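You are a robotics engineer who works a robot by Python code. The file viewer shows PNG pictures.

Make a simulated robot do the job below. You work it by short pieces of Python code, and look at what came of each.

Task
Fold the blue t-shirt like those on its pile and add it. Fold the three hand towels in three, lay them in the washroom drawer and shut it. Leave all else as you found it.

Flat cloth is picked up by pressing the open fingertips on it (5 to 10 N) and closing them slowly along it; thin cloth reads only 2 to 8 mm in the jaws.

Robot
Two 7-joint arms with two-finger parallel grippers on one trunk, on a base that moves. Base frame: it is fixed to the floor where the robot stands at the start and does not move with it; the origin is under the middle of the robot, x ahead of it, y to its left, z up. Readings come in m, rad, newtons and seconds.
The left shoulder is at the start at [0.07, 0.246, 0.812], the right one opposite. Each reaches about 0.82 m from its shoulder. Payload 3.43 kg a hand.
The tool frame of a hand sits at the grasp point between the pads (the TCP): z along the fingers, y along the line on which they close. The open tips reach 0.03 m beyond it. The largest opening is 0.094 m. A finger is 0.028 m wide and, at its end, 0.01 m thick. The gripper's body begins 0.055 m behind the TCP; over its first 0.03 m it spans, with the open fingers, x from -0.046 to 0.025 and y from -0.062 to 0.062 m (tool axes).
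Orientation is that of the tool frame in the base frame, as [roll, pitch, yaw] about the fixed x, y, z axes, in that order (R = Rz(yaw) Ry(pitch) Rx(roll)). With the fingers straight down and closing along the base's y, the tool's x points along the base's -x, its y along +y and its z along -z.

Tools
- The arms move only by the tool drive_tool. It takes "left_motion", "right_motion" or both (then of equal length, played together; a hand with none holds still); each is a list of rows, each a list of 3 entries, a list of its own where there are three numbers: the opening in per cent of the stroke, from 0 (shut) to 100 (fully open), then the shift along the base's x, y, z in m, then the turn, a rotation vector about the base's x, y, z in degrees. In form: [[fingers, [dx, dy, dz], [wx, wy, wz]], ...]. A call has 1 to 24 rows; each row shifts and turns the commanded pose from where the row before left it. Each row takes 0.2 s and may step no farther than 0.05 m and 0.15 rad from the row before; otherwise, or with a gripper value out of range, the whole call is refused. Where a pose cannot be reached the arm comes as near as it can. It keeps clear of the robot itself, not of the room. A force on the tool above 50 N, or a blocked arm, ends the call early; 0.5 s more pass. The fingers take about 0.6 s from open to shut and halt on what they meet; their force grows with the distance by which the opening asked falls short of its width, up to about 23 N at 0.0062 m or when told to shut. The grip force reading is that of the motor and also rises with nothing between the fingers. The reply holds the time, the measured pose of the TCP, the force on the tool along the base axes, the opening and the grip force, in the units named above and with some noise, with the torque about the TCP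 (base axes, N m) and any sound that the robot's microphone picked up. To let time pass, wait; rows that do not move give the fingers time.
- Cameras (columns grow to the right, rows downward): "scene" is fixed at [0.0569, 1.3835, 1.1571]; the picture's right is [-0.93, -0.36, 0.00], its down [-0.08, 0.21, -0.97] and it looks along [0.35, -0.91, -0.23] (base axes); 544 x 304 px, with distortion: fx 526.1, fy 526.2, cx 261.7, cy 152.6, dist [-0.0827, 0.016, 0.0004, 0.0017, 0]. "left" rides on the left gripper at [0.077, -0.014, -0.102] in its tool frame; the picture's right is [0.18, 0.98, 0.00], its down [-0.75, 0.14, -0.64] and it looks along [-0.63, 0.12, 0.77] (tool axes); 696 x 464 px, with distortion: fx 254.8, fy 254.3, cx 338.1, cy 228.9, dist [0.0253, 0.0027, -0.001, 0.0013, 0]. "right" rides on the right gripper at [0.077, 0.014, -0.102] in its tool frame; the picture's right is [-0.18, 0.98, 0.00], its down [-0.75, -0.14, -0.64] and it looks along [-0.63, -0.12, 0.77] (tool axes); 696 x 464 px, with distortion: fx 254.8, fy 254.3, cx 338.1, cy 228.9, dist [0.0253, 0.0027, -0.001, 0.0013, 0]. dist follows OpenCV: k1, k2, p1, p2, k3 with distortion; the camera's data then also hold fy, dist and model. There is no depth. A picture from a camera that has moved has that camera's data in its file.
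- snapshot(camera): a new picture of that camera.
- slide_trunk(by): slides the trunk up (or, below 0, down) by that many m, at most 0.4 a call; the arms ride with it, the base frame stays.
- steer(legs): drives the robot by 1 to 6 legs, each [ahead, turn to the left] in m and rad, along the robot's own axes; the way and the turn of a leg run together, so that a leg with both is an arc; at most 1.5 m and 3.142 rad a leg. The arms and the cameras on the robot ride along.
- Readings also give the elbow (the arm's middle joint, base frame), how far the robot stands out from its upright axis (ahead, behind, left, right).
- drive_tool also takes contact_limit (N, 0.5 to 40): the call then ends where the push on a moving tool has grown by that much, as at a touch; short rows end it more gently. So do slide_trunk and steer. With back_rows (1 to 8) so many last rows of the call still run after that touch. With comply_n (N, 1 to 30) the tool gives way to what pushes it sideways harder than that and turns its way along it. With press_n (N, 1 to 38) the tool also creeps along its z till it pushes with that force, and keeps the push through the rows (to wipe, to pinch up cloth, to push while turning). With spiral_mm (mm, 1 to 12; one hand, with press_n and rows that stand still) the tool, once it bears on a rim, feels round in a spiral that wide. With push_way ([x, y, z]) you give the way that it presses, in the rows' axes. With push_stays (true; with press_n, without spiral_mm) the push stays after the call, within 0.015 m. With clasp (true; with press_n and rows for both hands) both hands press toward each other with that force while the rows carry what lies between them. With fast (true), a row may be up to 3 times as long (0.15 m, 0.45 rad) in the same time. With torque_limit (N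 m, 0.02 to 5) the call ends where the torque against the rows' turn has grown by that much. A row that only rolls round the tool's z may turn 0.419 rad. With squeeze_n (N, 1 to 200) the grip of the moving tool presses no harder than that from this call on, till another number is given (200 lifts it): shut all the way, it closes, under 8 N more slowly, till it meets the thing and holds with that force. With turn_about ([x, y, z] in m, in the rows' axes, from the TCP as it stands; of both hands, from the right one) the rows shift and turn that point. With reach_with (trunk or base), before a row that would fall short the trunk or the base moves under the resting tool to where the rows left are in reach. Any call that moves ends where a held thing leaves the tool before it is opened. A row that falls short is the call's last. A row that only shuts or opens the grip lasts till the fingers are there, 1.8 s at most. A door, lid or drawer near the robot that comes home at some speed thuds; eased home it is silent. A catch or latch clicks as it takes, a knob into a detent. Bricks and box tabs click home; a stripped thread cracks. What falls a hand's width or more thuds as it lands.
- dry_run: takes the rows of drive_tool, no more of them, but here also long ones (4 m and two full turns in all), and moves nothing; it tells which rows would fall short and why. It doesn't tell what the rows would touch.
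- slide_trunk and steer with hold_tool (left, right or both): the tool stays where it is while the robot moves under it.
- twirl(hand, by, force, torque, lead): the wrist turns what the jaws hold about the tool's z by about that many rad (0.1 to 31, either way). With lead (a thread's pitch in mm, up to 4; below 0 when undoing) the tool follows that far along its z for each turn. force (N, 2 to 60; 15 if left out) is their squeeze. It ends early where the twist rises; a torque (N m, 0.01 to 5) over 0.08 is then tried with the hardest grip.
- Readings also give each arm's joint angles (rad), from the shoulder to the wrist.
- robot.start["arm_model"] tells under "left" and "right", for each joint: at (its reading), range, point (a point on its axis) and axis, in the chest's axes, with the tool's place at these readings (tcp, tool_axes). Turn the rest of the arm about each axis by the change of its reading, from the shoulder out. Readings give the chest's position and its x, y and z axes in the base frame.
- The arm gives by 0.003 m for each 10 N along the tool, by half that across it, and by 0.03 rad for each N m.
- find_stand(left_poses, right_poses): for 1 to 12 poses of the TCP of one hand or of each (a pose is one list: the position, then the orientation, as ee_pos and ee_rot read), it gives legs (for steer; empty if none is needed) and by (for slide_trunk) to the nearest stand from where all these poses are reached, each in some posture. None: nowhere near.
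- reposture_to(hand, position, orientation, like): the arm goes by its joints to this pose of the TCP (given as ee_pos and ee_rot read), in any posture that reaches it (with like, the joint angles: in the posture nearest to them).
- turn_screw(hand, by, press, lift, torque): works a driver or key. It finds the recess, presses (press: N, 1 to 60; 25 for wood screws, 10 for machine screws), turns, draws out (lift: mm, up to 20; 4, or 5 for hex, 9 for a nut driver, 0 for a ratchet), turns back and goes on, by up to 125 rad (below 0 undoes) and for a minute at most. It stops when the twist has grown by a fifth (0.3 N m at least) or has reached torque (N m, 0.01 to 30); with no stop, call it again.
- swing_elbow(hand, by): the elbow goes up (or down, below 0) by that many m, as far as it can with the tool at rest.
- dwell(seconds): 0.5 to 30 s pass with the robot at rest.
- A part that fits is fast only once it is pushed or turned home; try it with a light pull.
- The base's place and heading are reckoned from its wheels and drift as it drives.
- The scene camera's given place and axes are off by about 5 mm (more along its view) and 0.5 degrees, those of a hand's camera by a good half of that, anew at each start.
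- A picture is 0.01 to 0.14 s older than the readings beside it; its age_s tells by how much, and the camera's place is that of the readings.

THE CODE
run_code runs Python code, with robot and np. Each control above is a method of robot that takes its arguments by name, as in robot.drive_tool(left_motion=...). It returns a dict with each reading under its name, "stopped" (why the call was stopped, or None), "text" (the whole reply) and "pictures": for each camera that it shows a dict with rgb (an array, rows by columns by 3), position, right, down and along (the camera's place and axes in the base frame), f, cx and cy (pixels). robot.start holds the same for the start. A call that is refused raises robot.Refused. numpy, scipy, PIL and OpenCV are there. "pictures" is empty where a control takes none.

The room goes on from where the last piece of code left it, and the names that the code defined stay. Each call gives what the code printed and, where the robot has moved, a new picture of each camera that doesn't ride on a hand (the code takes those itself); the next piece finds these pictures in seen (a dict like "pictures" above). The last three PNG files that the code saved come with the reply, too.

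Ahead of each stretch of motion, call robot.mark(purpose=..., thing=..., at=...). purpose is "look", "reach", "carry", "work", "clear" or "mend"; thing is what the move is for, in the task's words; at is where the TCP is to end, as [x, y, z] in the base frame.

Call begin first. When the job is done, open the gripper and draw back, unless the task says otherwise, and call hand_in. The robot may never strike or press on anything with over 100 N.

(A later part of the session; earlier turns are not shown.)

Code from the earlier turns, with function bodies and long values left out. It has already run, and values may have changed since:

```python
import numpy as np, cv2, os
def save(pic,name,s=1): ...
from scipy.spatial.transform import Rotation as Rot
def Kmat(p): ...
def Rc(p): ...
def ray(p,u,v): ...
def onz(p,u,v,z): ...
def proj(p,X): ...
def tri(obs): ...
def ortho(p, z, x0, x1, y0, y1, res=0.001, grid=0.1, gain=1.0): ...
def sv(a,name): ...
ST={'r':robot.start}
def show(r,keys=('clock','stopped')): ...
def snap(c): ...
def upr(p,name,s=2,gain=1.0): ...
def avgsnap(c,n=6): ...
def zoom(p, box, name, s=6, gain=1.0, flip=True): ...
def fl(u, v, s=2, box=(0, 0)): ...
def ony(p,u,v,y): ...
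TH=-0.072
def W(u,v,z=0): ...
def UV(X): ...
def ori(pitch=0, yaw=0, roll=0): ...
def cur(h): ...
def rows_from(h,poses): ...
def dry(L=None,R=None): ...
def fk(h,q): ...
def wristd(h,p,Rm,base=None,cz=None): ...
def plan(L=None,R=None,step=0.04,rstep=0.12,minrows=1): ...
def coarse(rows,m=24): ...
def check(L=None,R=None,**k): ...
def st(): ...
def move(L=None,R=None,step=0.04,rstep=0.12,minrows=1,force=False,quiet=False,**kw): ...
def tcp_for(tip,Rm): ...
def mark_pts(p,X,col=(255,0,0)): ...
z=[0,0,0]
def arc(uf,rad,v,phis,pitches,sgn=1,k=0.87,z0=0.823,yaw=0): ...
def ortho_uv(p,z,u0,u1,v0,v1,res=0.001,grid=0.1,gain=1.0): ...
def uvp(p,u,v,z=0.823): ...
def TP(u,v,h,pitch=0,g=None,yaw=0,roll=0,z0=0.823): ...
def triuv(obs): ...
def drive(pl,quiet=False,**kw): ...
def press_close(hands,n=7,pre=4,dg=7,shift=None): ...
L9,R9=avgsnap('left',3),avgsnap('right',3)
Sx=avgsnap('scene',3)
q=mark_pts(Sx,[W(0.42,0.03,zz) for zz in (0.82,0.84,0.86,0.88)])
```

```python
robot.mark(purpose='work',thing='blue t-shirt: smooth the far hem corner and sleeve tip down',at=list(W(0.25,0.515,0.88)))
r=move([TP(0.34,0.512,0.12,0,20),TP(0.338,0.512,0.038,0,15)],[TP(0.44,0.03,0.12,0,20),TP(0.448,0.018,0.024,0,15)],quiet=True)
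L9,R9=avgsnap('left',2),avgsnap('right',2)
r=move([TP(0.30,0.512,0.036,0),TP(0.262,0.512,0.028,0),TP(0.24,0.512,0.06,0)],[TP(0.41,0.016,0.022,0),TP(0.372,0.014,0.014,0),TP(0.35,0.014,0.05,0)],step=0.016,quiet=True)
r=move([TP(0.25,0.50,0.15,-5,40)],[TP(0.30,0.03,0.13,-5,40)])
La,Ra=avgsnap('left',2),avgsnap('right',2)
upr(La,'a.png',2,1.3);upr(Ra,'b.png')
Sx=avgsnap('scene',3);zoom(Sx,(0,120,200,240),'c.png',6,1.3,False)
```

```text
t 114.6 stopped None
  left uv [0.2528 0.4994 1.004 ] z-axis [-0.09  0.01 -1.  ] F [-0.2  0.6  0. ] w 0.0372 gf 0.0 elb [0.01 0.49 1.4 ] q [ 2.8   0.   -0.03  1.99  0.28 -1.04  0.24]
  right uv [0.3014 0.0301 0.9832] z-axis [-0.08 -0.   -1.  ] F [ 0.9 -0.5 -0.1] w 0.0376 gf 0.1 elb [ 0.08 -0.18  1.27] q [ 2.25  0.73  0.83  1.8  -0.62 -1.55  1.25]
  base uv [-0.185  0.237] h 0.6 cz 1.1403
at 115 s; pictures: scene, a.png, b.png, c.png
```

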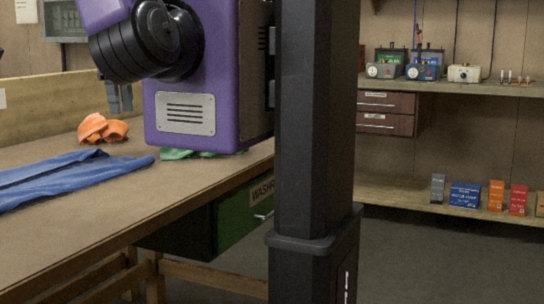

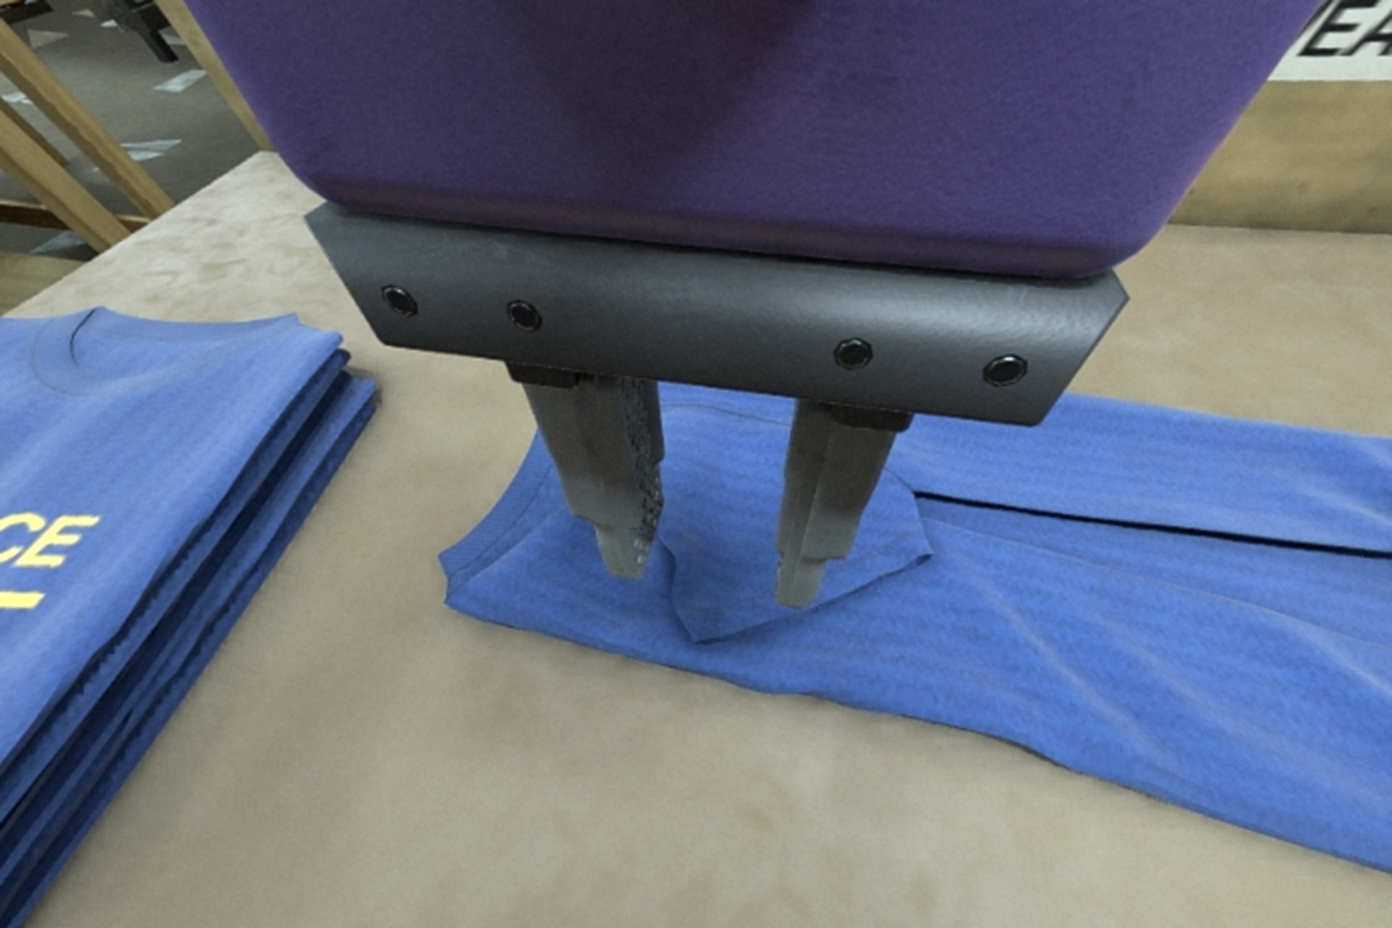

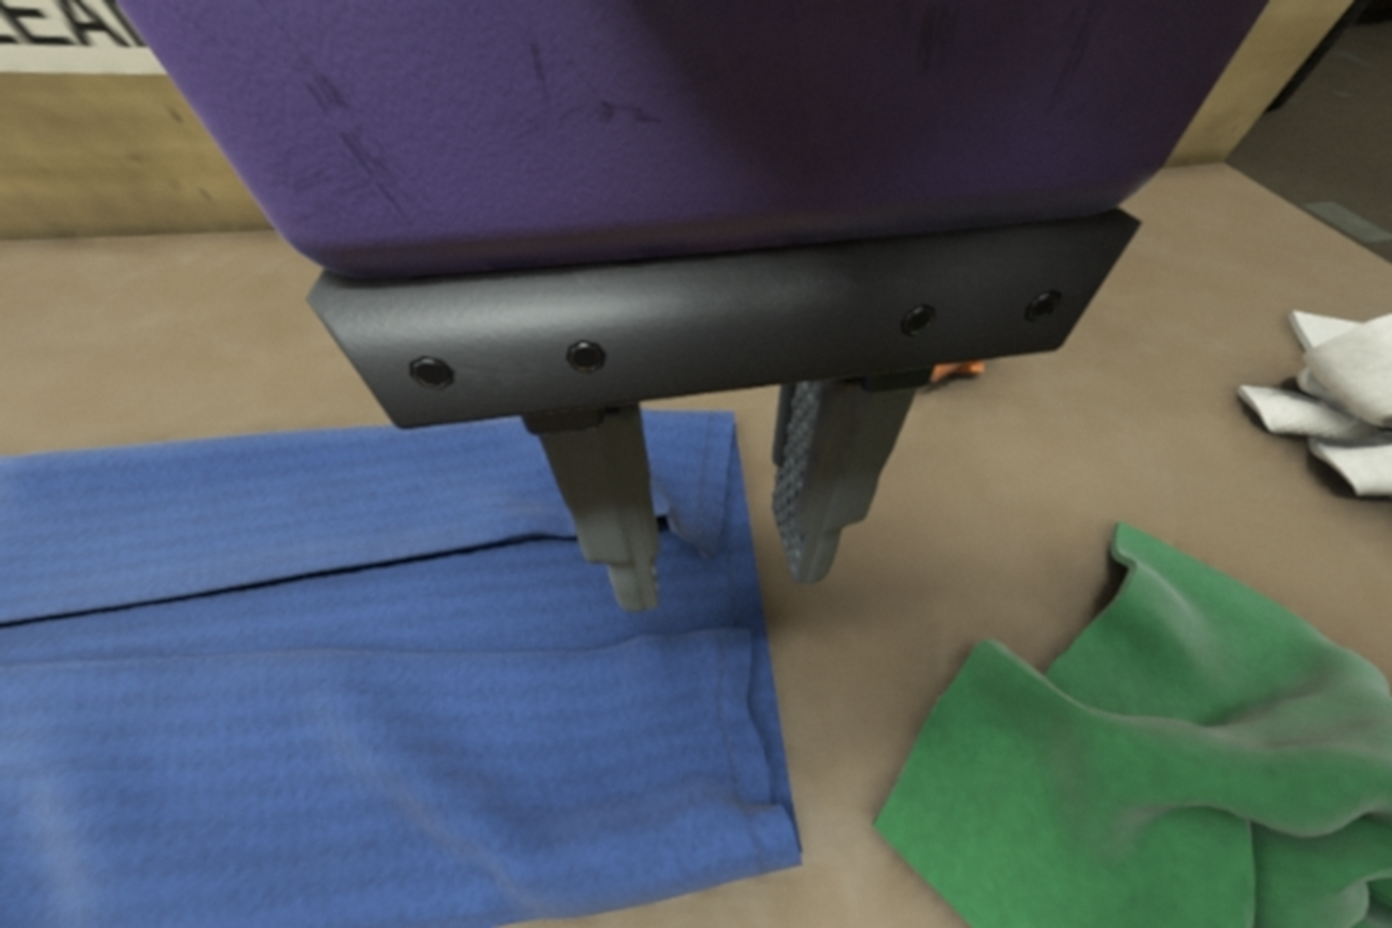

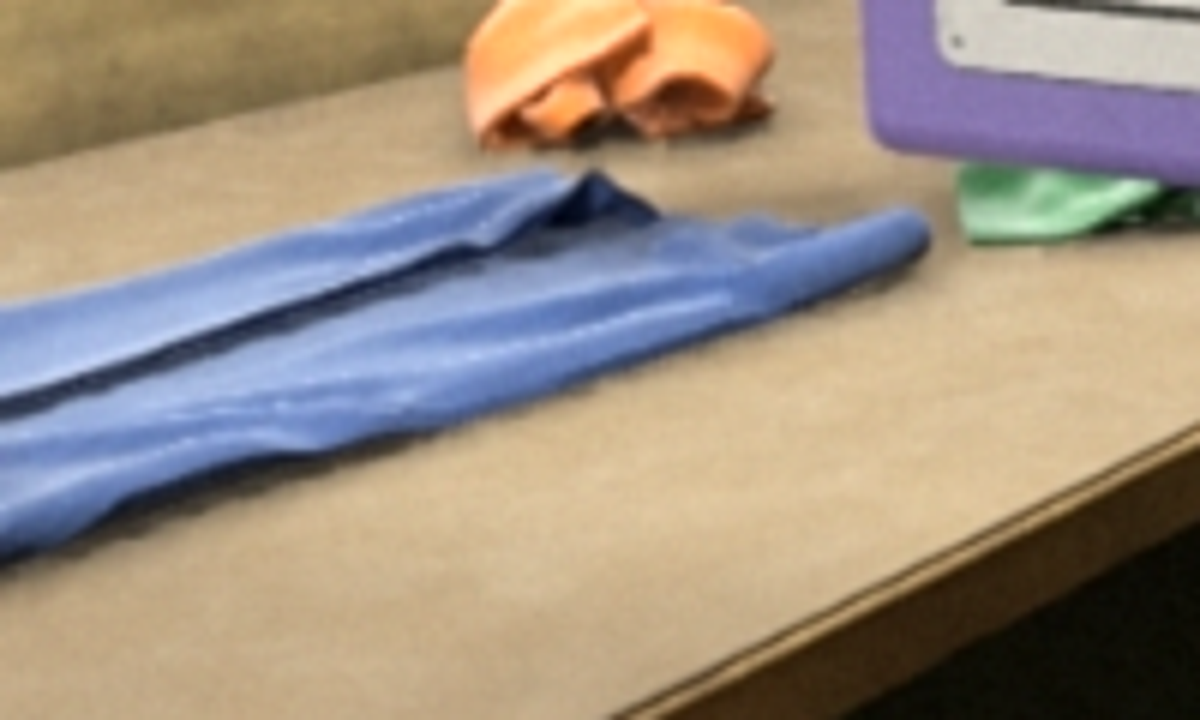

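```python
def basepose():
    r=ST['r'];ax=np.array(r['chest axes'])[0];c=r['chest position'];return np.array([c[0],c[1],np.arctan2(ax[1],ax[0]),c[2]])
def emu(poses,bu,bv,hdeg,cz=None):
    b=basepose();cz=b[3] if cz is None else cz
    Bc=W(bu,bv,cz);dR=Rot.from_euler('z',b[2]-(TH+np.radians(hdeg))).as_matrix()
    return [(dR@(p-Bc)+np.array([b[0],b[1],b[3]]),dR@Rm,50) for p,Rm,g in poses]
def edry(L,R,*b):
    t=dry(emu(L,*b) if L else None,emu(R,*b) if R else None)
    return t.replace('; with reach_with the robot looks for a place from which the rows are in reach','').replace(' (1 is at the shoulder)','')
def seqs(vc):
    L=[TP(0.44,0.3,0.25,0),TP(0.44,0.015,0.05,25),TP(0.44,0.015,0.0,25),TP(0.44,-0.04,0.12,25,roll=-25),TP(0.45,-0.12,0.23,25,roll=-40),TP(0.46,0.03,0.30,20,roll=-25),TP(0.47,0.2,0.16,5,roll=-20),TP(0.47,vc,0.04,0,roll=-15),TP(0.47,vc,0.01,0),TP(0.47,vc-0.15,0.2,10),TP(0.46,0.1,0.4,25,roll=-20)]
    R=[TP(0.24,0.15,0.25,0),TP(0.24,0.025,0.05,10),TP(0.24,0.025,0.0,10),TP(0.24,-0.04,0.12,10,roll=-15),TP(0.25,-0.12,0.23,10,roll=-30),TP(0.26,0.03,0.30,15,roll=-20),TP(0.265,0.2,0.16,10,roll=-15),TP(0.27,vc,0.04,10,roll=-10),TP(0.27,vc,0.01,10),TP(0.27,vc-0.15,0.2,10),TP(0.26,0.1,0.4,15,roll=-20)]
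    return L,R
for b in [(-0.157,0.41,-42),(-0.185,0.38,-42),(-0.185,0.38,-30),(-0.14,0.40,-30),(-0.185,0.33,-25),(-0.185,0.237,-20)]:
    print(b,edry(*seqs(0.35),*b));print()
```

```text
(-0.157, 0.41, -42) right hand would fall short: row 8, 9 (row 8: the arm would meet the robot's body; short by 0.026 m and 0.017 rad; another posture of the arm reaches the last pose)

(-0.185, 0.38, -42) right hand would fall short: row 8, 9, 10 (row 8: joint 2 at its end; short by 0.103 m and 0.052 rad; another posture of the arm reaches the last pose)

(-0.185, 0.38, -30) left hand would fall short: row 2, 3, 4, 5, 6 (row 2: joint 2 at its end; short by 0.034 m and 0.035 rad; another posture of the arm reaches the last pose)

(-0.14, 0.4, -30) left hand would fall short: row 2, 3, 4, 5, 6 (row 2: joint 2 at its end; short by 0.026 m and 0.035 rad; another posture of the arm reaches the last pose)

(-0.185, 0.33, -25) left hand would fall short: row 2, 3, 5 (row 2: joint 2 at its end; short by 0.004 m and 0.0 rad; another posture of the arm reaches the last pose)

(-0.185, 0.237, -20) right hand would fall short: row 8, 9 (row 8: joint 2 at its end; short by 0.082 m and 0.035 rad; another posture of the arm reaches the last pose)
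at 115 s; pictures: scene
```

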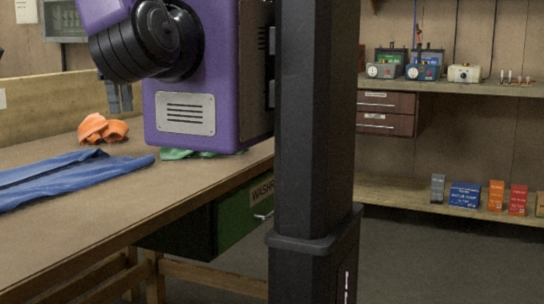

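```python
import itertools,time
t0=time.time()
for bu,bv,hh in itertools.product((-0.185,-0.14),(0.36,0.42,0.46),(-34,-38,-43)):
    t=edry(*seqs(0.34),bu,bv,hh)
    print((bu,bv,hh),t[:170].replace('\n',' | ').replace('hand would fall short',''))
print(time.time()-t0)
```

```text
(-0.185, 0.36, -34) right : row 8, 9 (row 8: joint 2 at its end; short by 0.033 m and 0.017 rad; another posture of the arm reaches the last pose)
(-0.185, 0.36, -38) right : row 8, 9 (row 8: joint 2 at its end; short by 0.074 m and 0.035 rad; another posture of the arm reaches the last pose)
(-0.185, 0.36, -43) right : row 8, 9, 10 (row 8: joint 2 at its end; short by 0.135 m and 0.052 rad; another posture of the arm reaches the last pose)
(-0.185, 0.42, -34) left : row 2, 3, 4, 5, 6 (row 2: the arm is stretched; short by 0.062 m and 0.087 rad; another posture of the arm reaches the last pose)
(-0.185, 0.42, -38) left : row 2, 3, 4, 5, 6 (row 2: the arm is stretched; short by 0.032 m and 0.035 rad; another posture of the arm reaches the last pose)
(-0.185, 0.42, -43) left : row 3, 5 (row 3: the arm is stretched; short by 0.02 m and 0.0 rad; another posture of the arm reaches the last pose) | right hand would fall sh
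(-0.185, 0.46, -34) left : row 2, 3, 4, 5, 6, 7, 11 (row 2: the arm is stretched; short by 0.125 m and 0.157 rad; the last pose is in reach with the trunk moved by 0.05 
(-0.185, 0.46, -38) left : row 2, 3, 4, 5, 6 (row 2: the arm is stretched; short by 0.088 m and 0.105 rad; another posture of the arm reaches the last pose)
(-0.185, 0.46, -43) left : row 2, 3, 4, 5, 6 (row 2: the arm is stretched; short by 0.051 m and 0.052 rad; another posture of the arm reaches the last pose)
(-0.14, 0.36, -34) every row is in reach
(-0.14, 0.36, -38) right : row 8 (row 8: the arm would meet the robot's body; short by 0.026 m and 0.017 rad; another posture of the arm reaches the last pose)
(-0.14, 0.36, -43) right : row 8, 9 (row 8: the arm would meet the robot's body; short by 0.091 m and 0.035 rad; another posture of the arm reaches the last pose)
(-0.14, 0.42, -34) left : row 2, 3, 4, 5, 6 (row 2: joint 2 at its end; short by 0.024 m and 0.035 rad; another posture of the arm reaches the last pose)
(-0.14, 0.42, -38) left : row 3, 5 (row 3: joint 2 at its end; short by 0.03 m and 0.0 rad; another posture of the arm reaches the last pose)
(-0.14, 0.42, -43) every row is in reach
(-0.14, 0.46, -34) left : row 2, 3, 4, 5, 6 (row 2: joint 2 at its end; short by 0.08 m and 0.105 rad; another posture of the arm reaches the last pose)
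(-0.14, 0.46, -38) left : row 2, 3, 4, 5, 6 (row 2: joint 2 at its end; short by 0.051 m and 0.07 rad; another posture of the arm reaches the last pose)
(-0.14, 0.46, -43) left : row 2, 3, 5 (row 2: the arm is stretched; short by 0.017 m and 0.017 rad; another posture of the arm reaches the last pose)
10.654500722885132
at 115 s; pictures: scene
```

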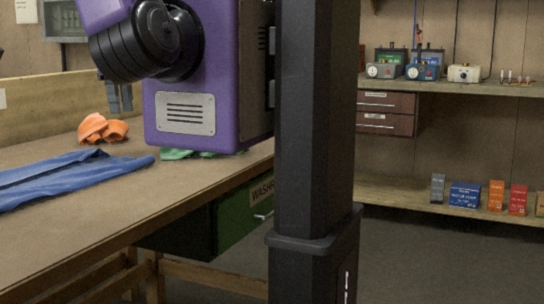

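```python
def wrap(a): return (a+np.pi)%(2*np.pi)-np.pi
def legs_to(bu,bv,hdeg,back=False):
    b=basepose();d=W(bu,bv)[:2]-b[:2];a=np.arctan2(d[1],d[0]);D=np.linalg.norm(d)
    if back: a=wrap(a+np.pi);D=-D
    return [[0,float(wrap(a-b[2]))],[float(D),0],[0,float(wrap(TH+np.radians(hdeg)-a))]]
def steer(legs,**k):
    r=robot.steer(legs=legs,**k);ST['r']=r
    extra=[l for l in r['text'].split('\n') if not l.startswith(('left_','right_','clock','trunk travel','robot x','stands out','chest ','left joints allow','right joints allow'))]
    if extra: print('NOTE',extra)
    st();return r
print(edry(*seqs(0.34),-0.12,0.38,-37))
robot.mark(purpose='reach',thing='blue t-shirt: hem corners',at=list(W(0.43,0.015,0.855)))
r=steer(legs_to(-0.12,0.38,-37))
La,Ra=avgsnap('left',2),avgsnap('right',2)
sv(ortho_uv(La,0.826,0.1,0.65,-0.2,0.9,0.0009,0.05,gain=1.3),'a.png');sv(ortho_uv(Ra,0.826,0.0,0.65,-0.4,0.5,0.0008,0.05),'b.png')
```

```text
every row is in reach
t 123.2 stopped None
  left uv [0.3882 0.3351 1.0031] z-axis [-0.07  0.06 -1.  ] F [ 0.2  0.2 -0.2] w 0.0372 gf 0.0 elb [0.18 0.47 1.4 ] q [ 2.8   0.   -0.03  1.99  0.28 -1.04  0.24]
  right uv [ 0.1529 -0.0744  0.9835] z-axis [-0.07  0.05 -1.  ] F [ 0.7 -0.7 -0.1] w 0.0376 gf 0.1 elb [-0.15 -0.12  1.27] q [ 2.25  0.73  0.82  1.8  -0.61 -1.55  1.24]
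  base uv [-0.122  0.381] h -35.6 cz 1.1403
at 123 s; pictures: scene, a.png, b.png
```

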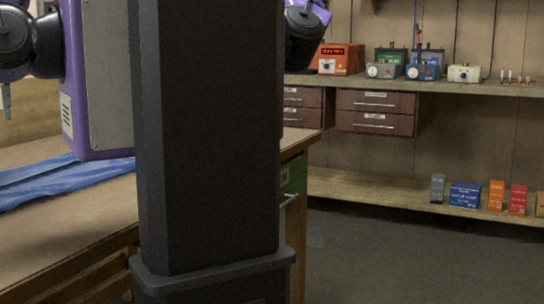

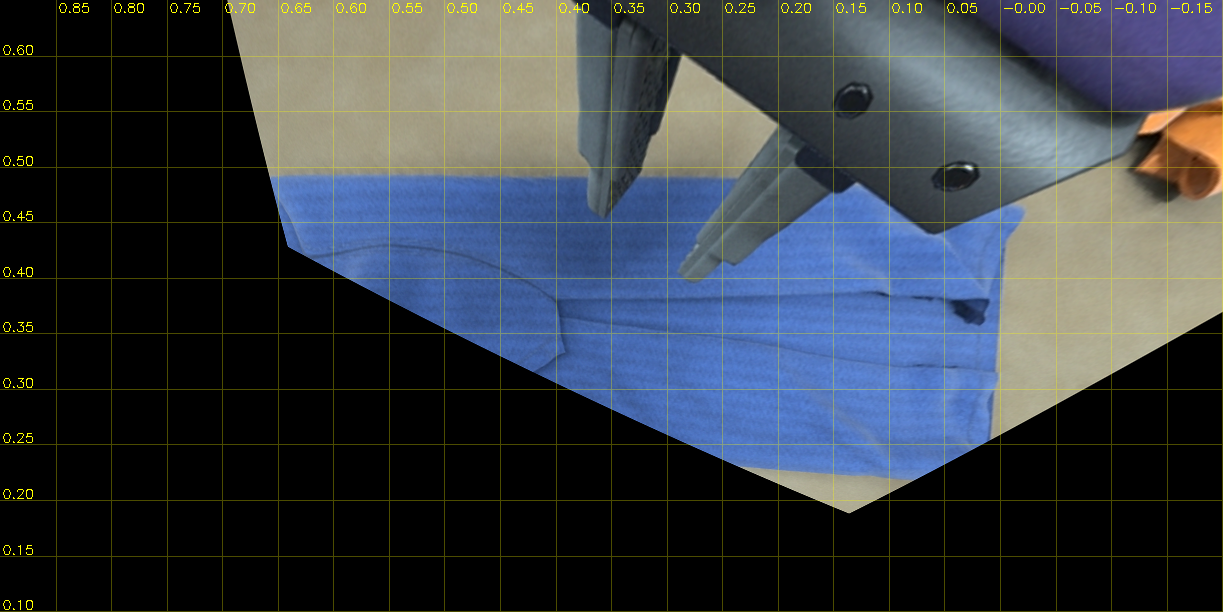

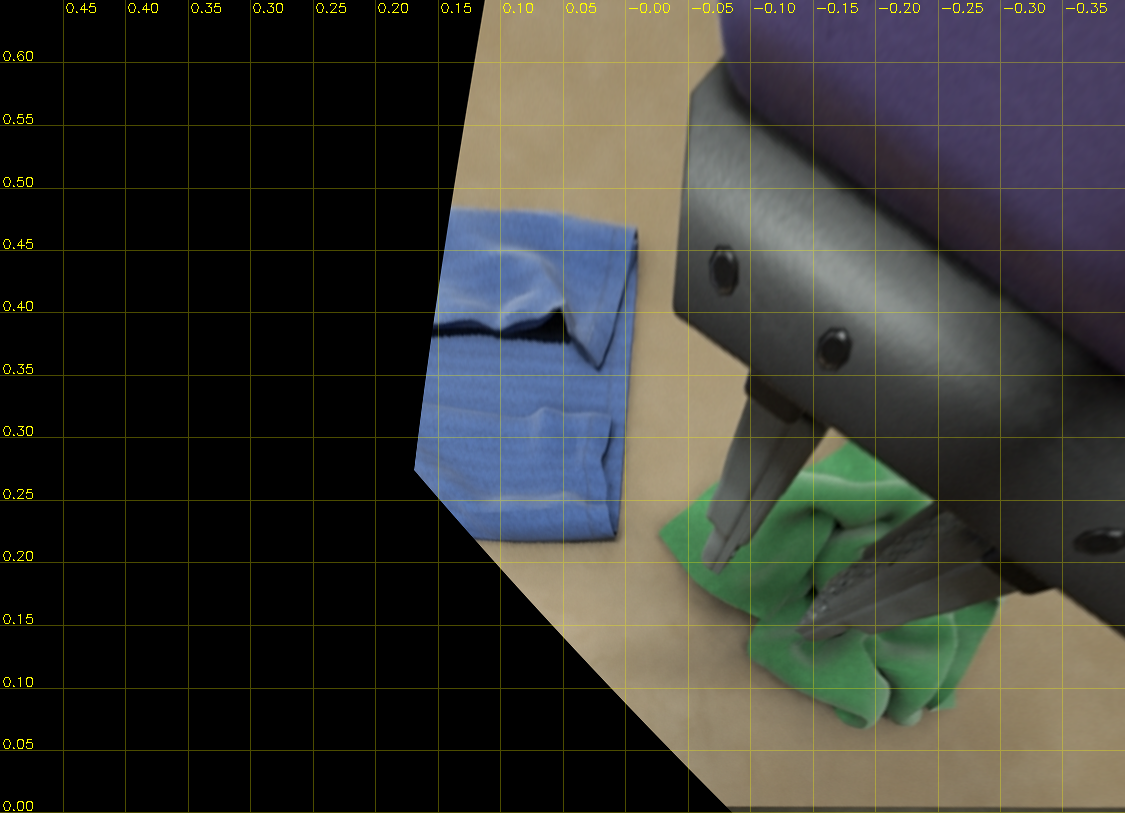

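```python
Lw=[TP(0.44,0.12,0.12,15,45),TP(0.447,0.029,0.035,22,48),TP(0.447,0.029,0.014,22,48)]
Rw=[TP(0.22,0.01,0.12,5,45),TP(0.243,0.042,0.035,8,48),TP(0.243,0.042,0.012,8,48)]
r=move(Lw[:2],Rw[:2])
La,Ra=avgsnap('left',2),avgsnap('right',2)
def fingers(u,v,w,h=0.004): return [W(u,v+s*(w/2+d),0.823+h) for s in (-1,1) for d in (0,0.01)]
upr(mark_pts(La,fingers(0.437,0.029,0.045)),'a.png',2,1.3);upr(mark_pts(Ra,fingers(0.24,0.042,0.045)),'b.png')
```

```text
t 126.7 stopped None
  left uv [0.4359 0.0287 0.8859] z-axis [ 0.37  0.   -0.93] F [-0.5 -0.1 -1. ] w 0.0464 gf 0.0 elb [0.25 0.31 1.2 ] q [ 1.9  -0.27  0.43  0.88 -0.5  -1.12  1.74]
  right uv [0.2392 0.042  0.8873] z-axis [ 0.14  0.   -0.99] F [ 0.5  0.4 -0.3] w 0.0437 gf 0.1 elb [-0.06 -0.1   1.22] q [ 1.93  0.46  0.99  1.8  -1.1  -1.16  0.93]
  base uv [-0.122  0.381] h -35.6 cz 1.1402
at 127 s; pictures: scene, a.png, b.png
```

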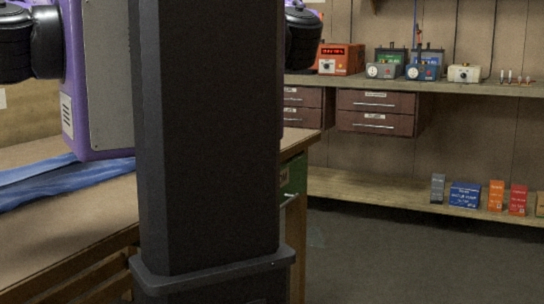

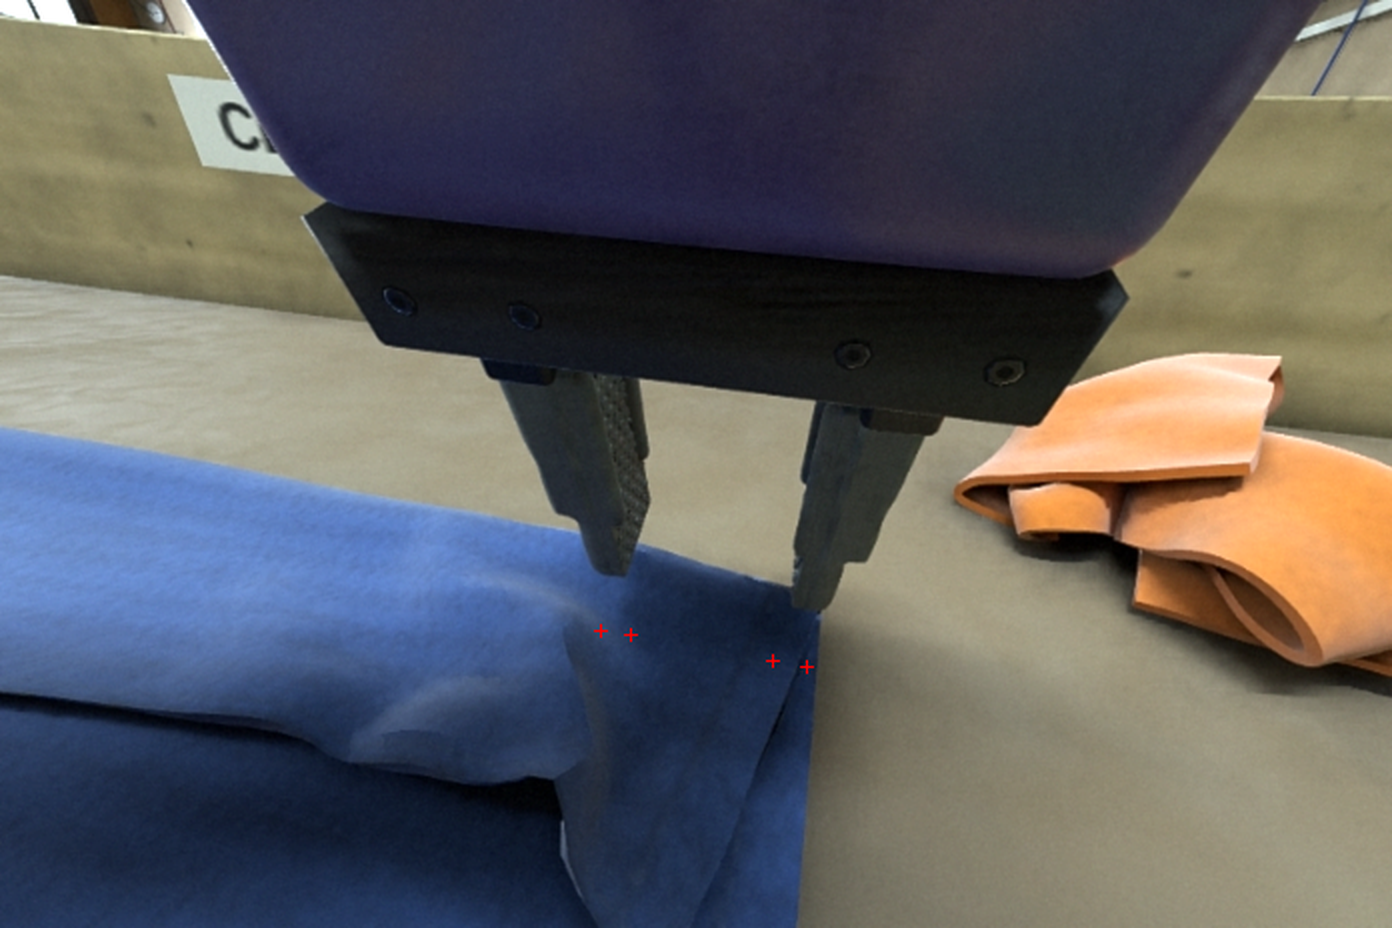

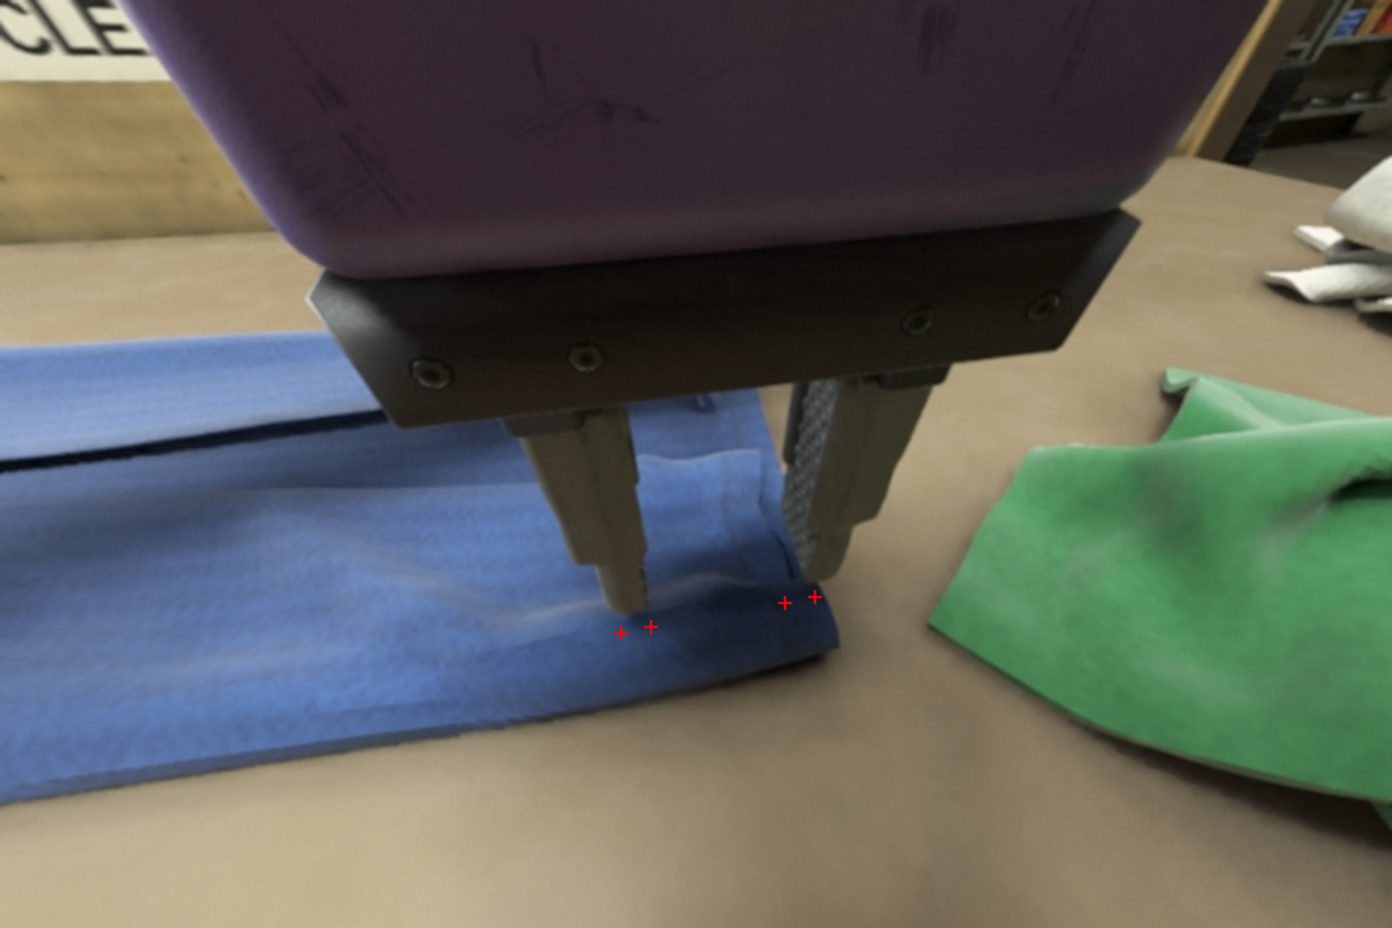

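```python
r=move([TP(0.447,0.033,0.011,22,48)],[TP(0.243,0.044,0.009,8,48)],step=0.015,quiet=True)
robot.mark(purpose='work',thing='blue t-shirt: fold in half, hem to collar',at=list(W(0.47,0.33,0.88)))
r=press_close(['left','right'],n=8)
La,Ra=avgsnap('left',2),avgsnap('right',2)
zoom(La,(120,180,580,420),'a.png',3,1.5);zoom(Ra,(120,180,580,420),'b.png',3,1.3)
```

```text
pressed [('left', np.float64(0.8569), [0.5, -0.2, 8.9]), ('right', np.float64(0.8566), [1.2, -0.2, 7.3])]
t 137.2 stopped None
  left uv [0.4347 0.0335 0.8569] z-axis [ 0.38 -0.01 -0.92] F [-0.2 -0.2  7.3] w 0.0084 gf 13.8 elb [0.25 0.31 1.19] q [ 1.85 -0.29  0.38  0.88 -0.53 -1.05  1.75]
  right uv [0.2376 0.0444 0.8562] z-axis [ 0.14 -0.01 -0.99] F [0.3 0.2 7.8] w 0.0061 gf 4.3 elb [-0.04 -0.09  1.21] q [ 1.88  0.41  0.94  1.78 -1.17 -1.08  0.94]
  base uv [-0.122  0.381] h -35.6 cz 1.1402
at 137 s; pictures: scene, a.png, b.png
```

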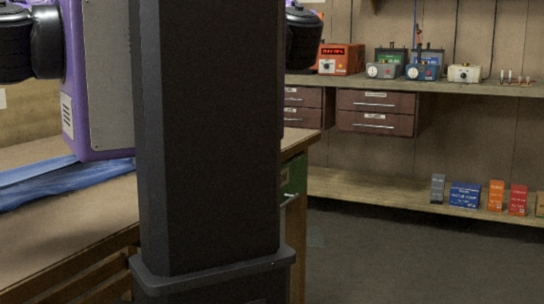

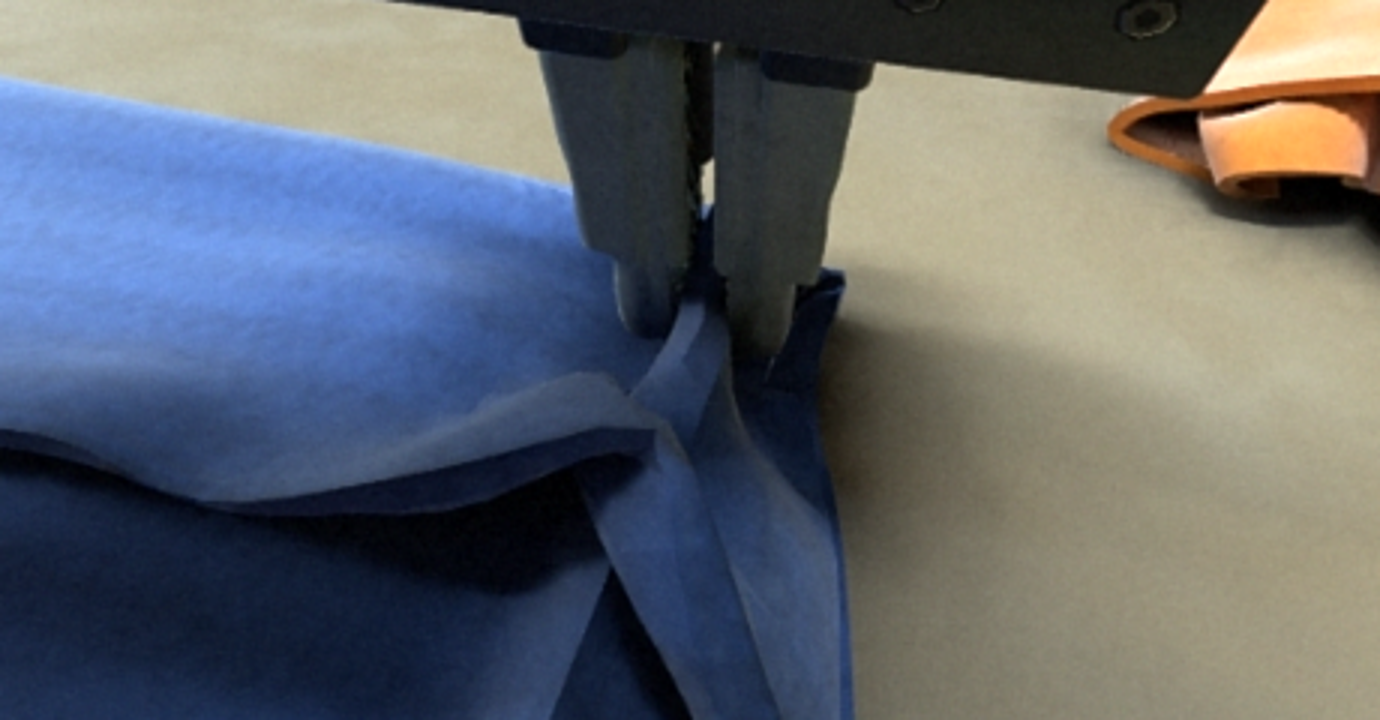

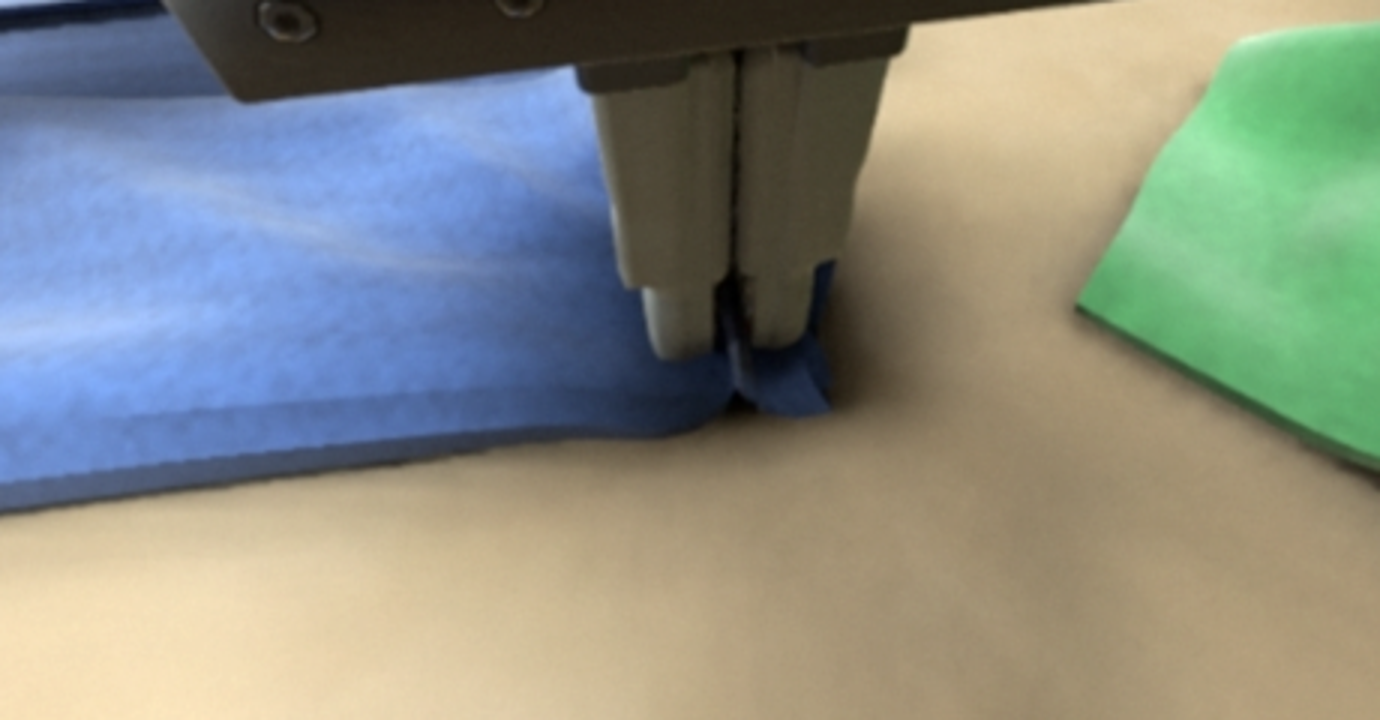

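```python
Lw=[TP(0.447,0.015,0.04,22,0,roll=-8),TP(0.449,-0.04,0.125,22,0,roll=-26),TP(0.452,-0.105,0.225,22,0,roll=-40)]
Rw=[TP(0.243,0.026,0.04,8,0,roll=-8),TP(0.245,-0.03,0.125,8,0,roll=-22),TP(0.248,-0.097,0.225,8,0,roll=-32)]
r=move(Lw,Rw,step=0.03)
La,Ra=avgsnap('left',2),avgsnap('right',2)
upr(La,'a.png',2,1.3);upr(Ra,'b.png');save(snap('scene'),'c.png',2.5)
```

```text
t 139.6 stopped None
  left uv [ 0.4449 -0.0861  1.0638] z-axis [ 0.29 -0.64 -0.72] F [-0.3 -0.4 -3.3] w 0.008 gf 11.7 elb [0.26 0.34 1.25] q [ 2.03 -0.11  0.73  0.83 -0.55 -0.68  1.34]
  right uv [ 0.2456 -0.0814  1.0692] z-axis [ 0.12 -0.53 -0.84] F [-0.4  1.3 -2.1] w 0.0027 gf 23.1 elb [-0.09 -0.06  1.32] q [ 2.35  0.4   0.88  1.71 -0.98 -1.6   1.  ]
  base uv [-0.122  0.381] h -35.6 cz 1.1409
at 140 s; pictures: scene, a.png, b.png, c.png
```

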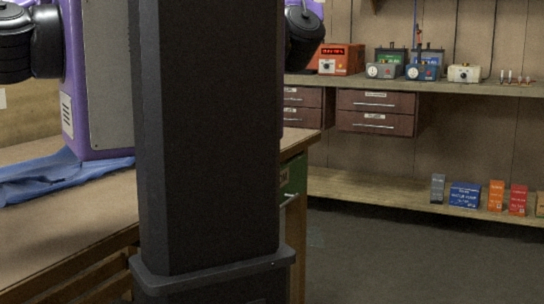

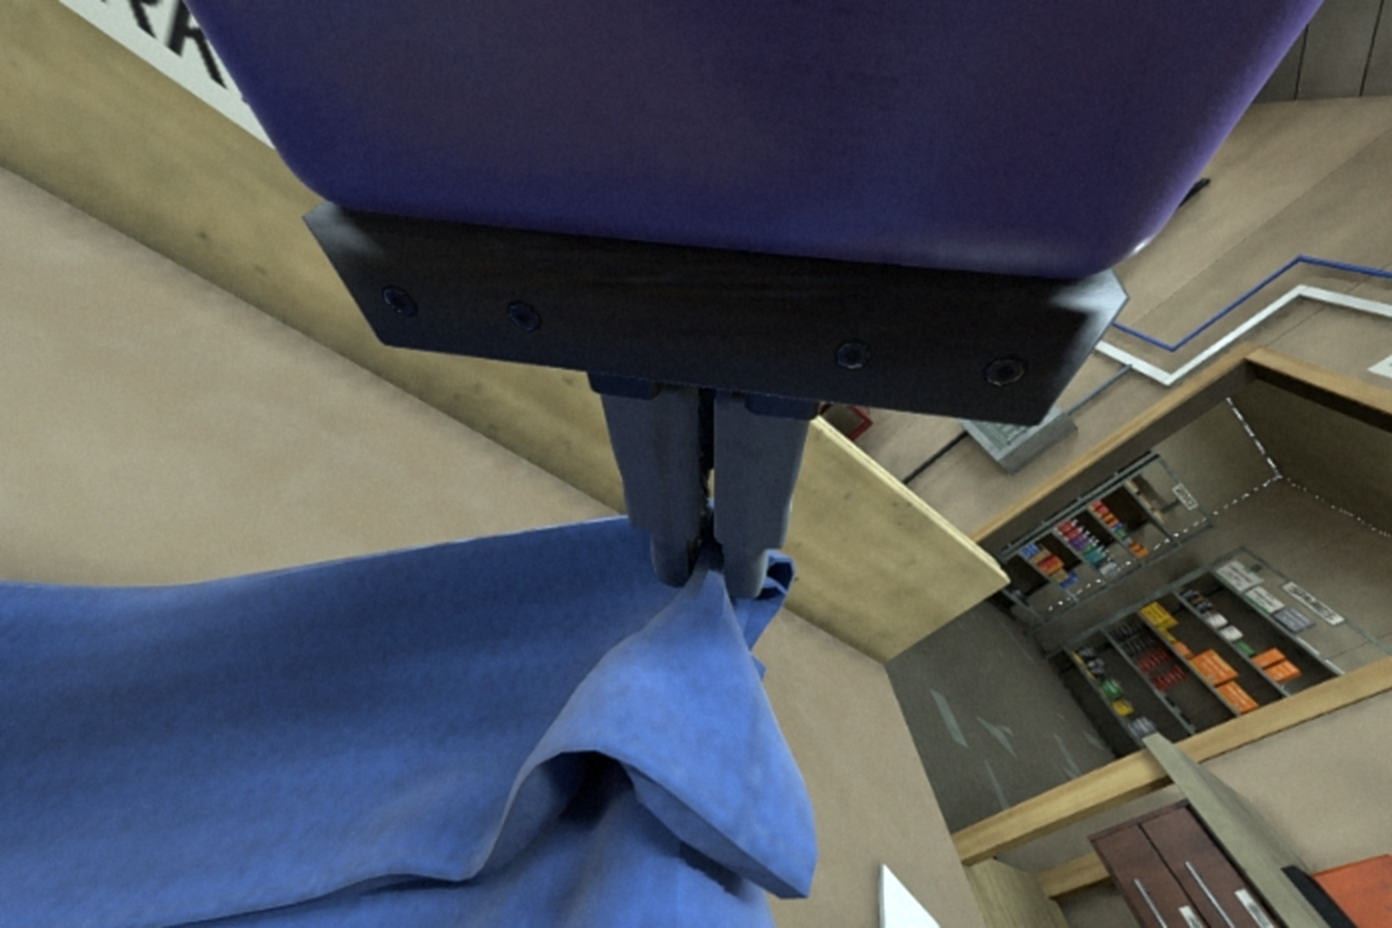

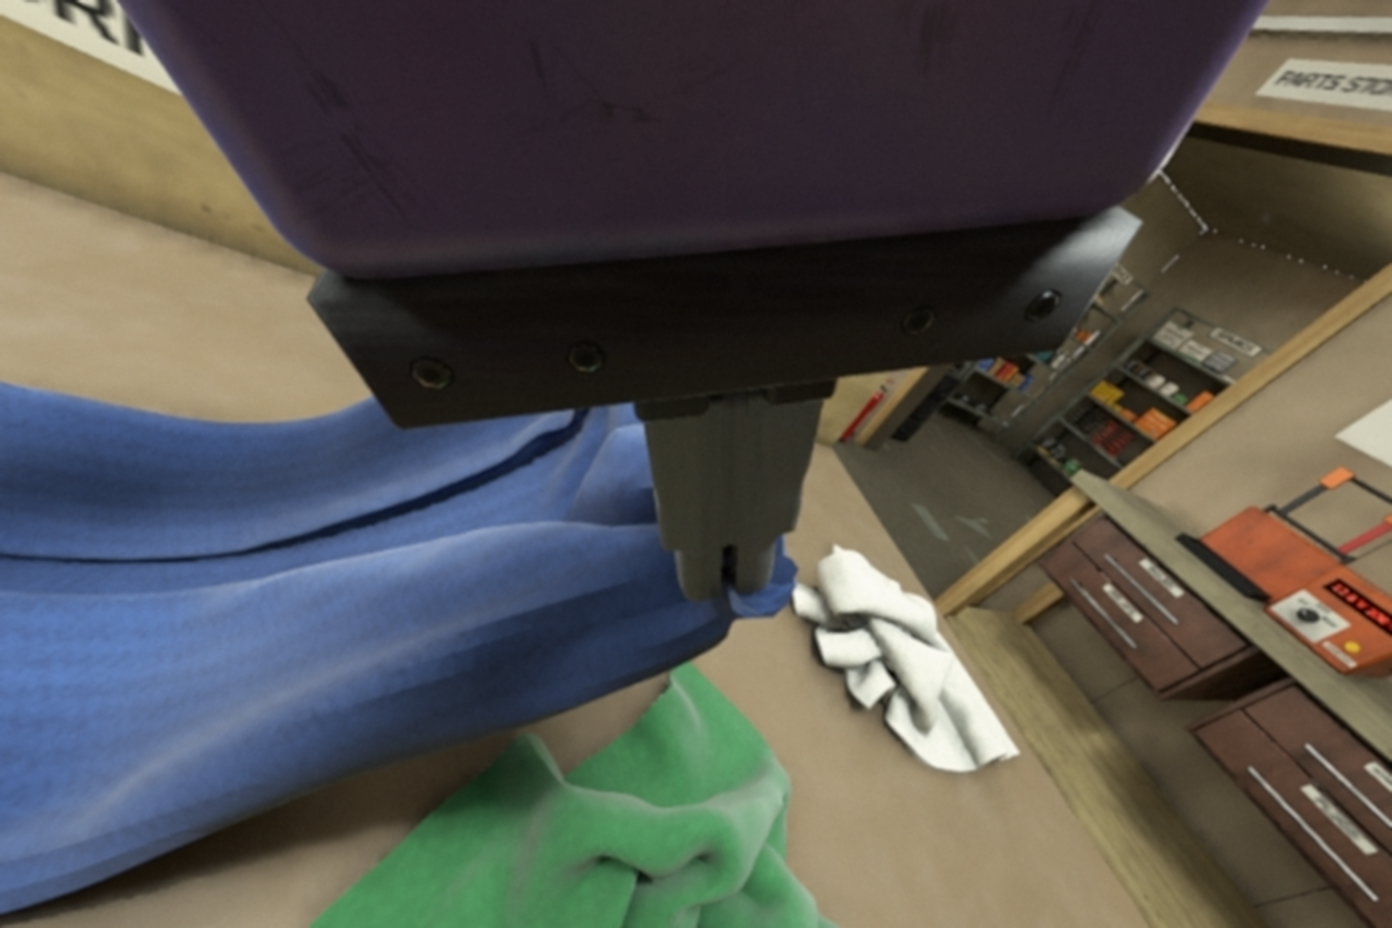

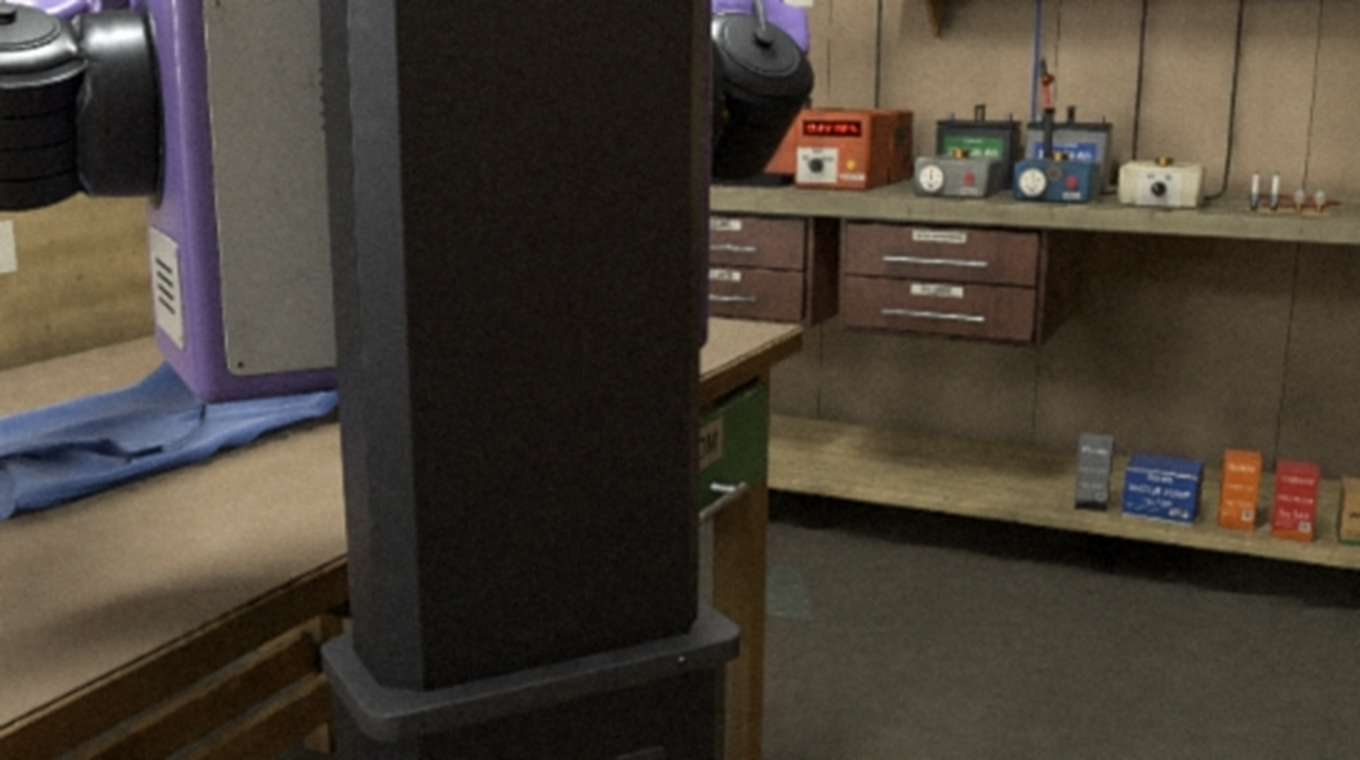

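```python
Sx=avgsnap('scene',6);zoom(Sx,(0,130,150,220),'a.png',9,1.3,False)
sv(ortho_uv(Sx,0.826,0.0,0.65,-0.1,0.7,0.0008,0.05,1.2),'b.png')
```

```text
at 140 s; pictures: a.png, b.png
```

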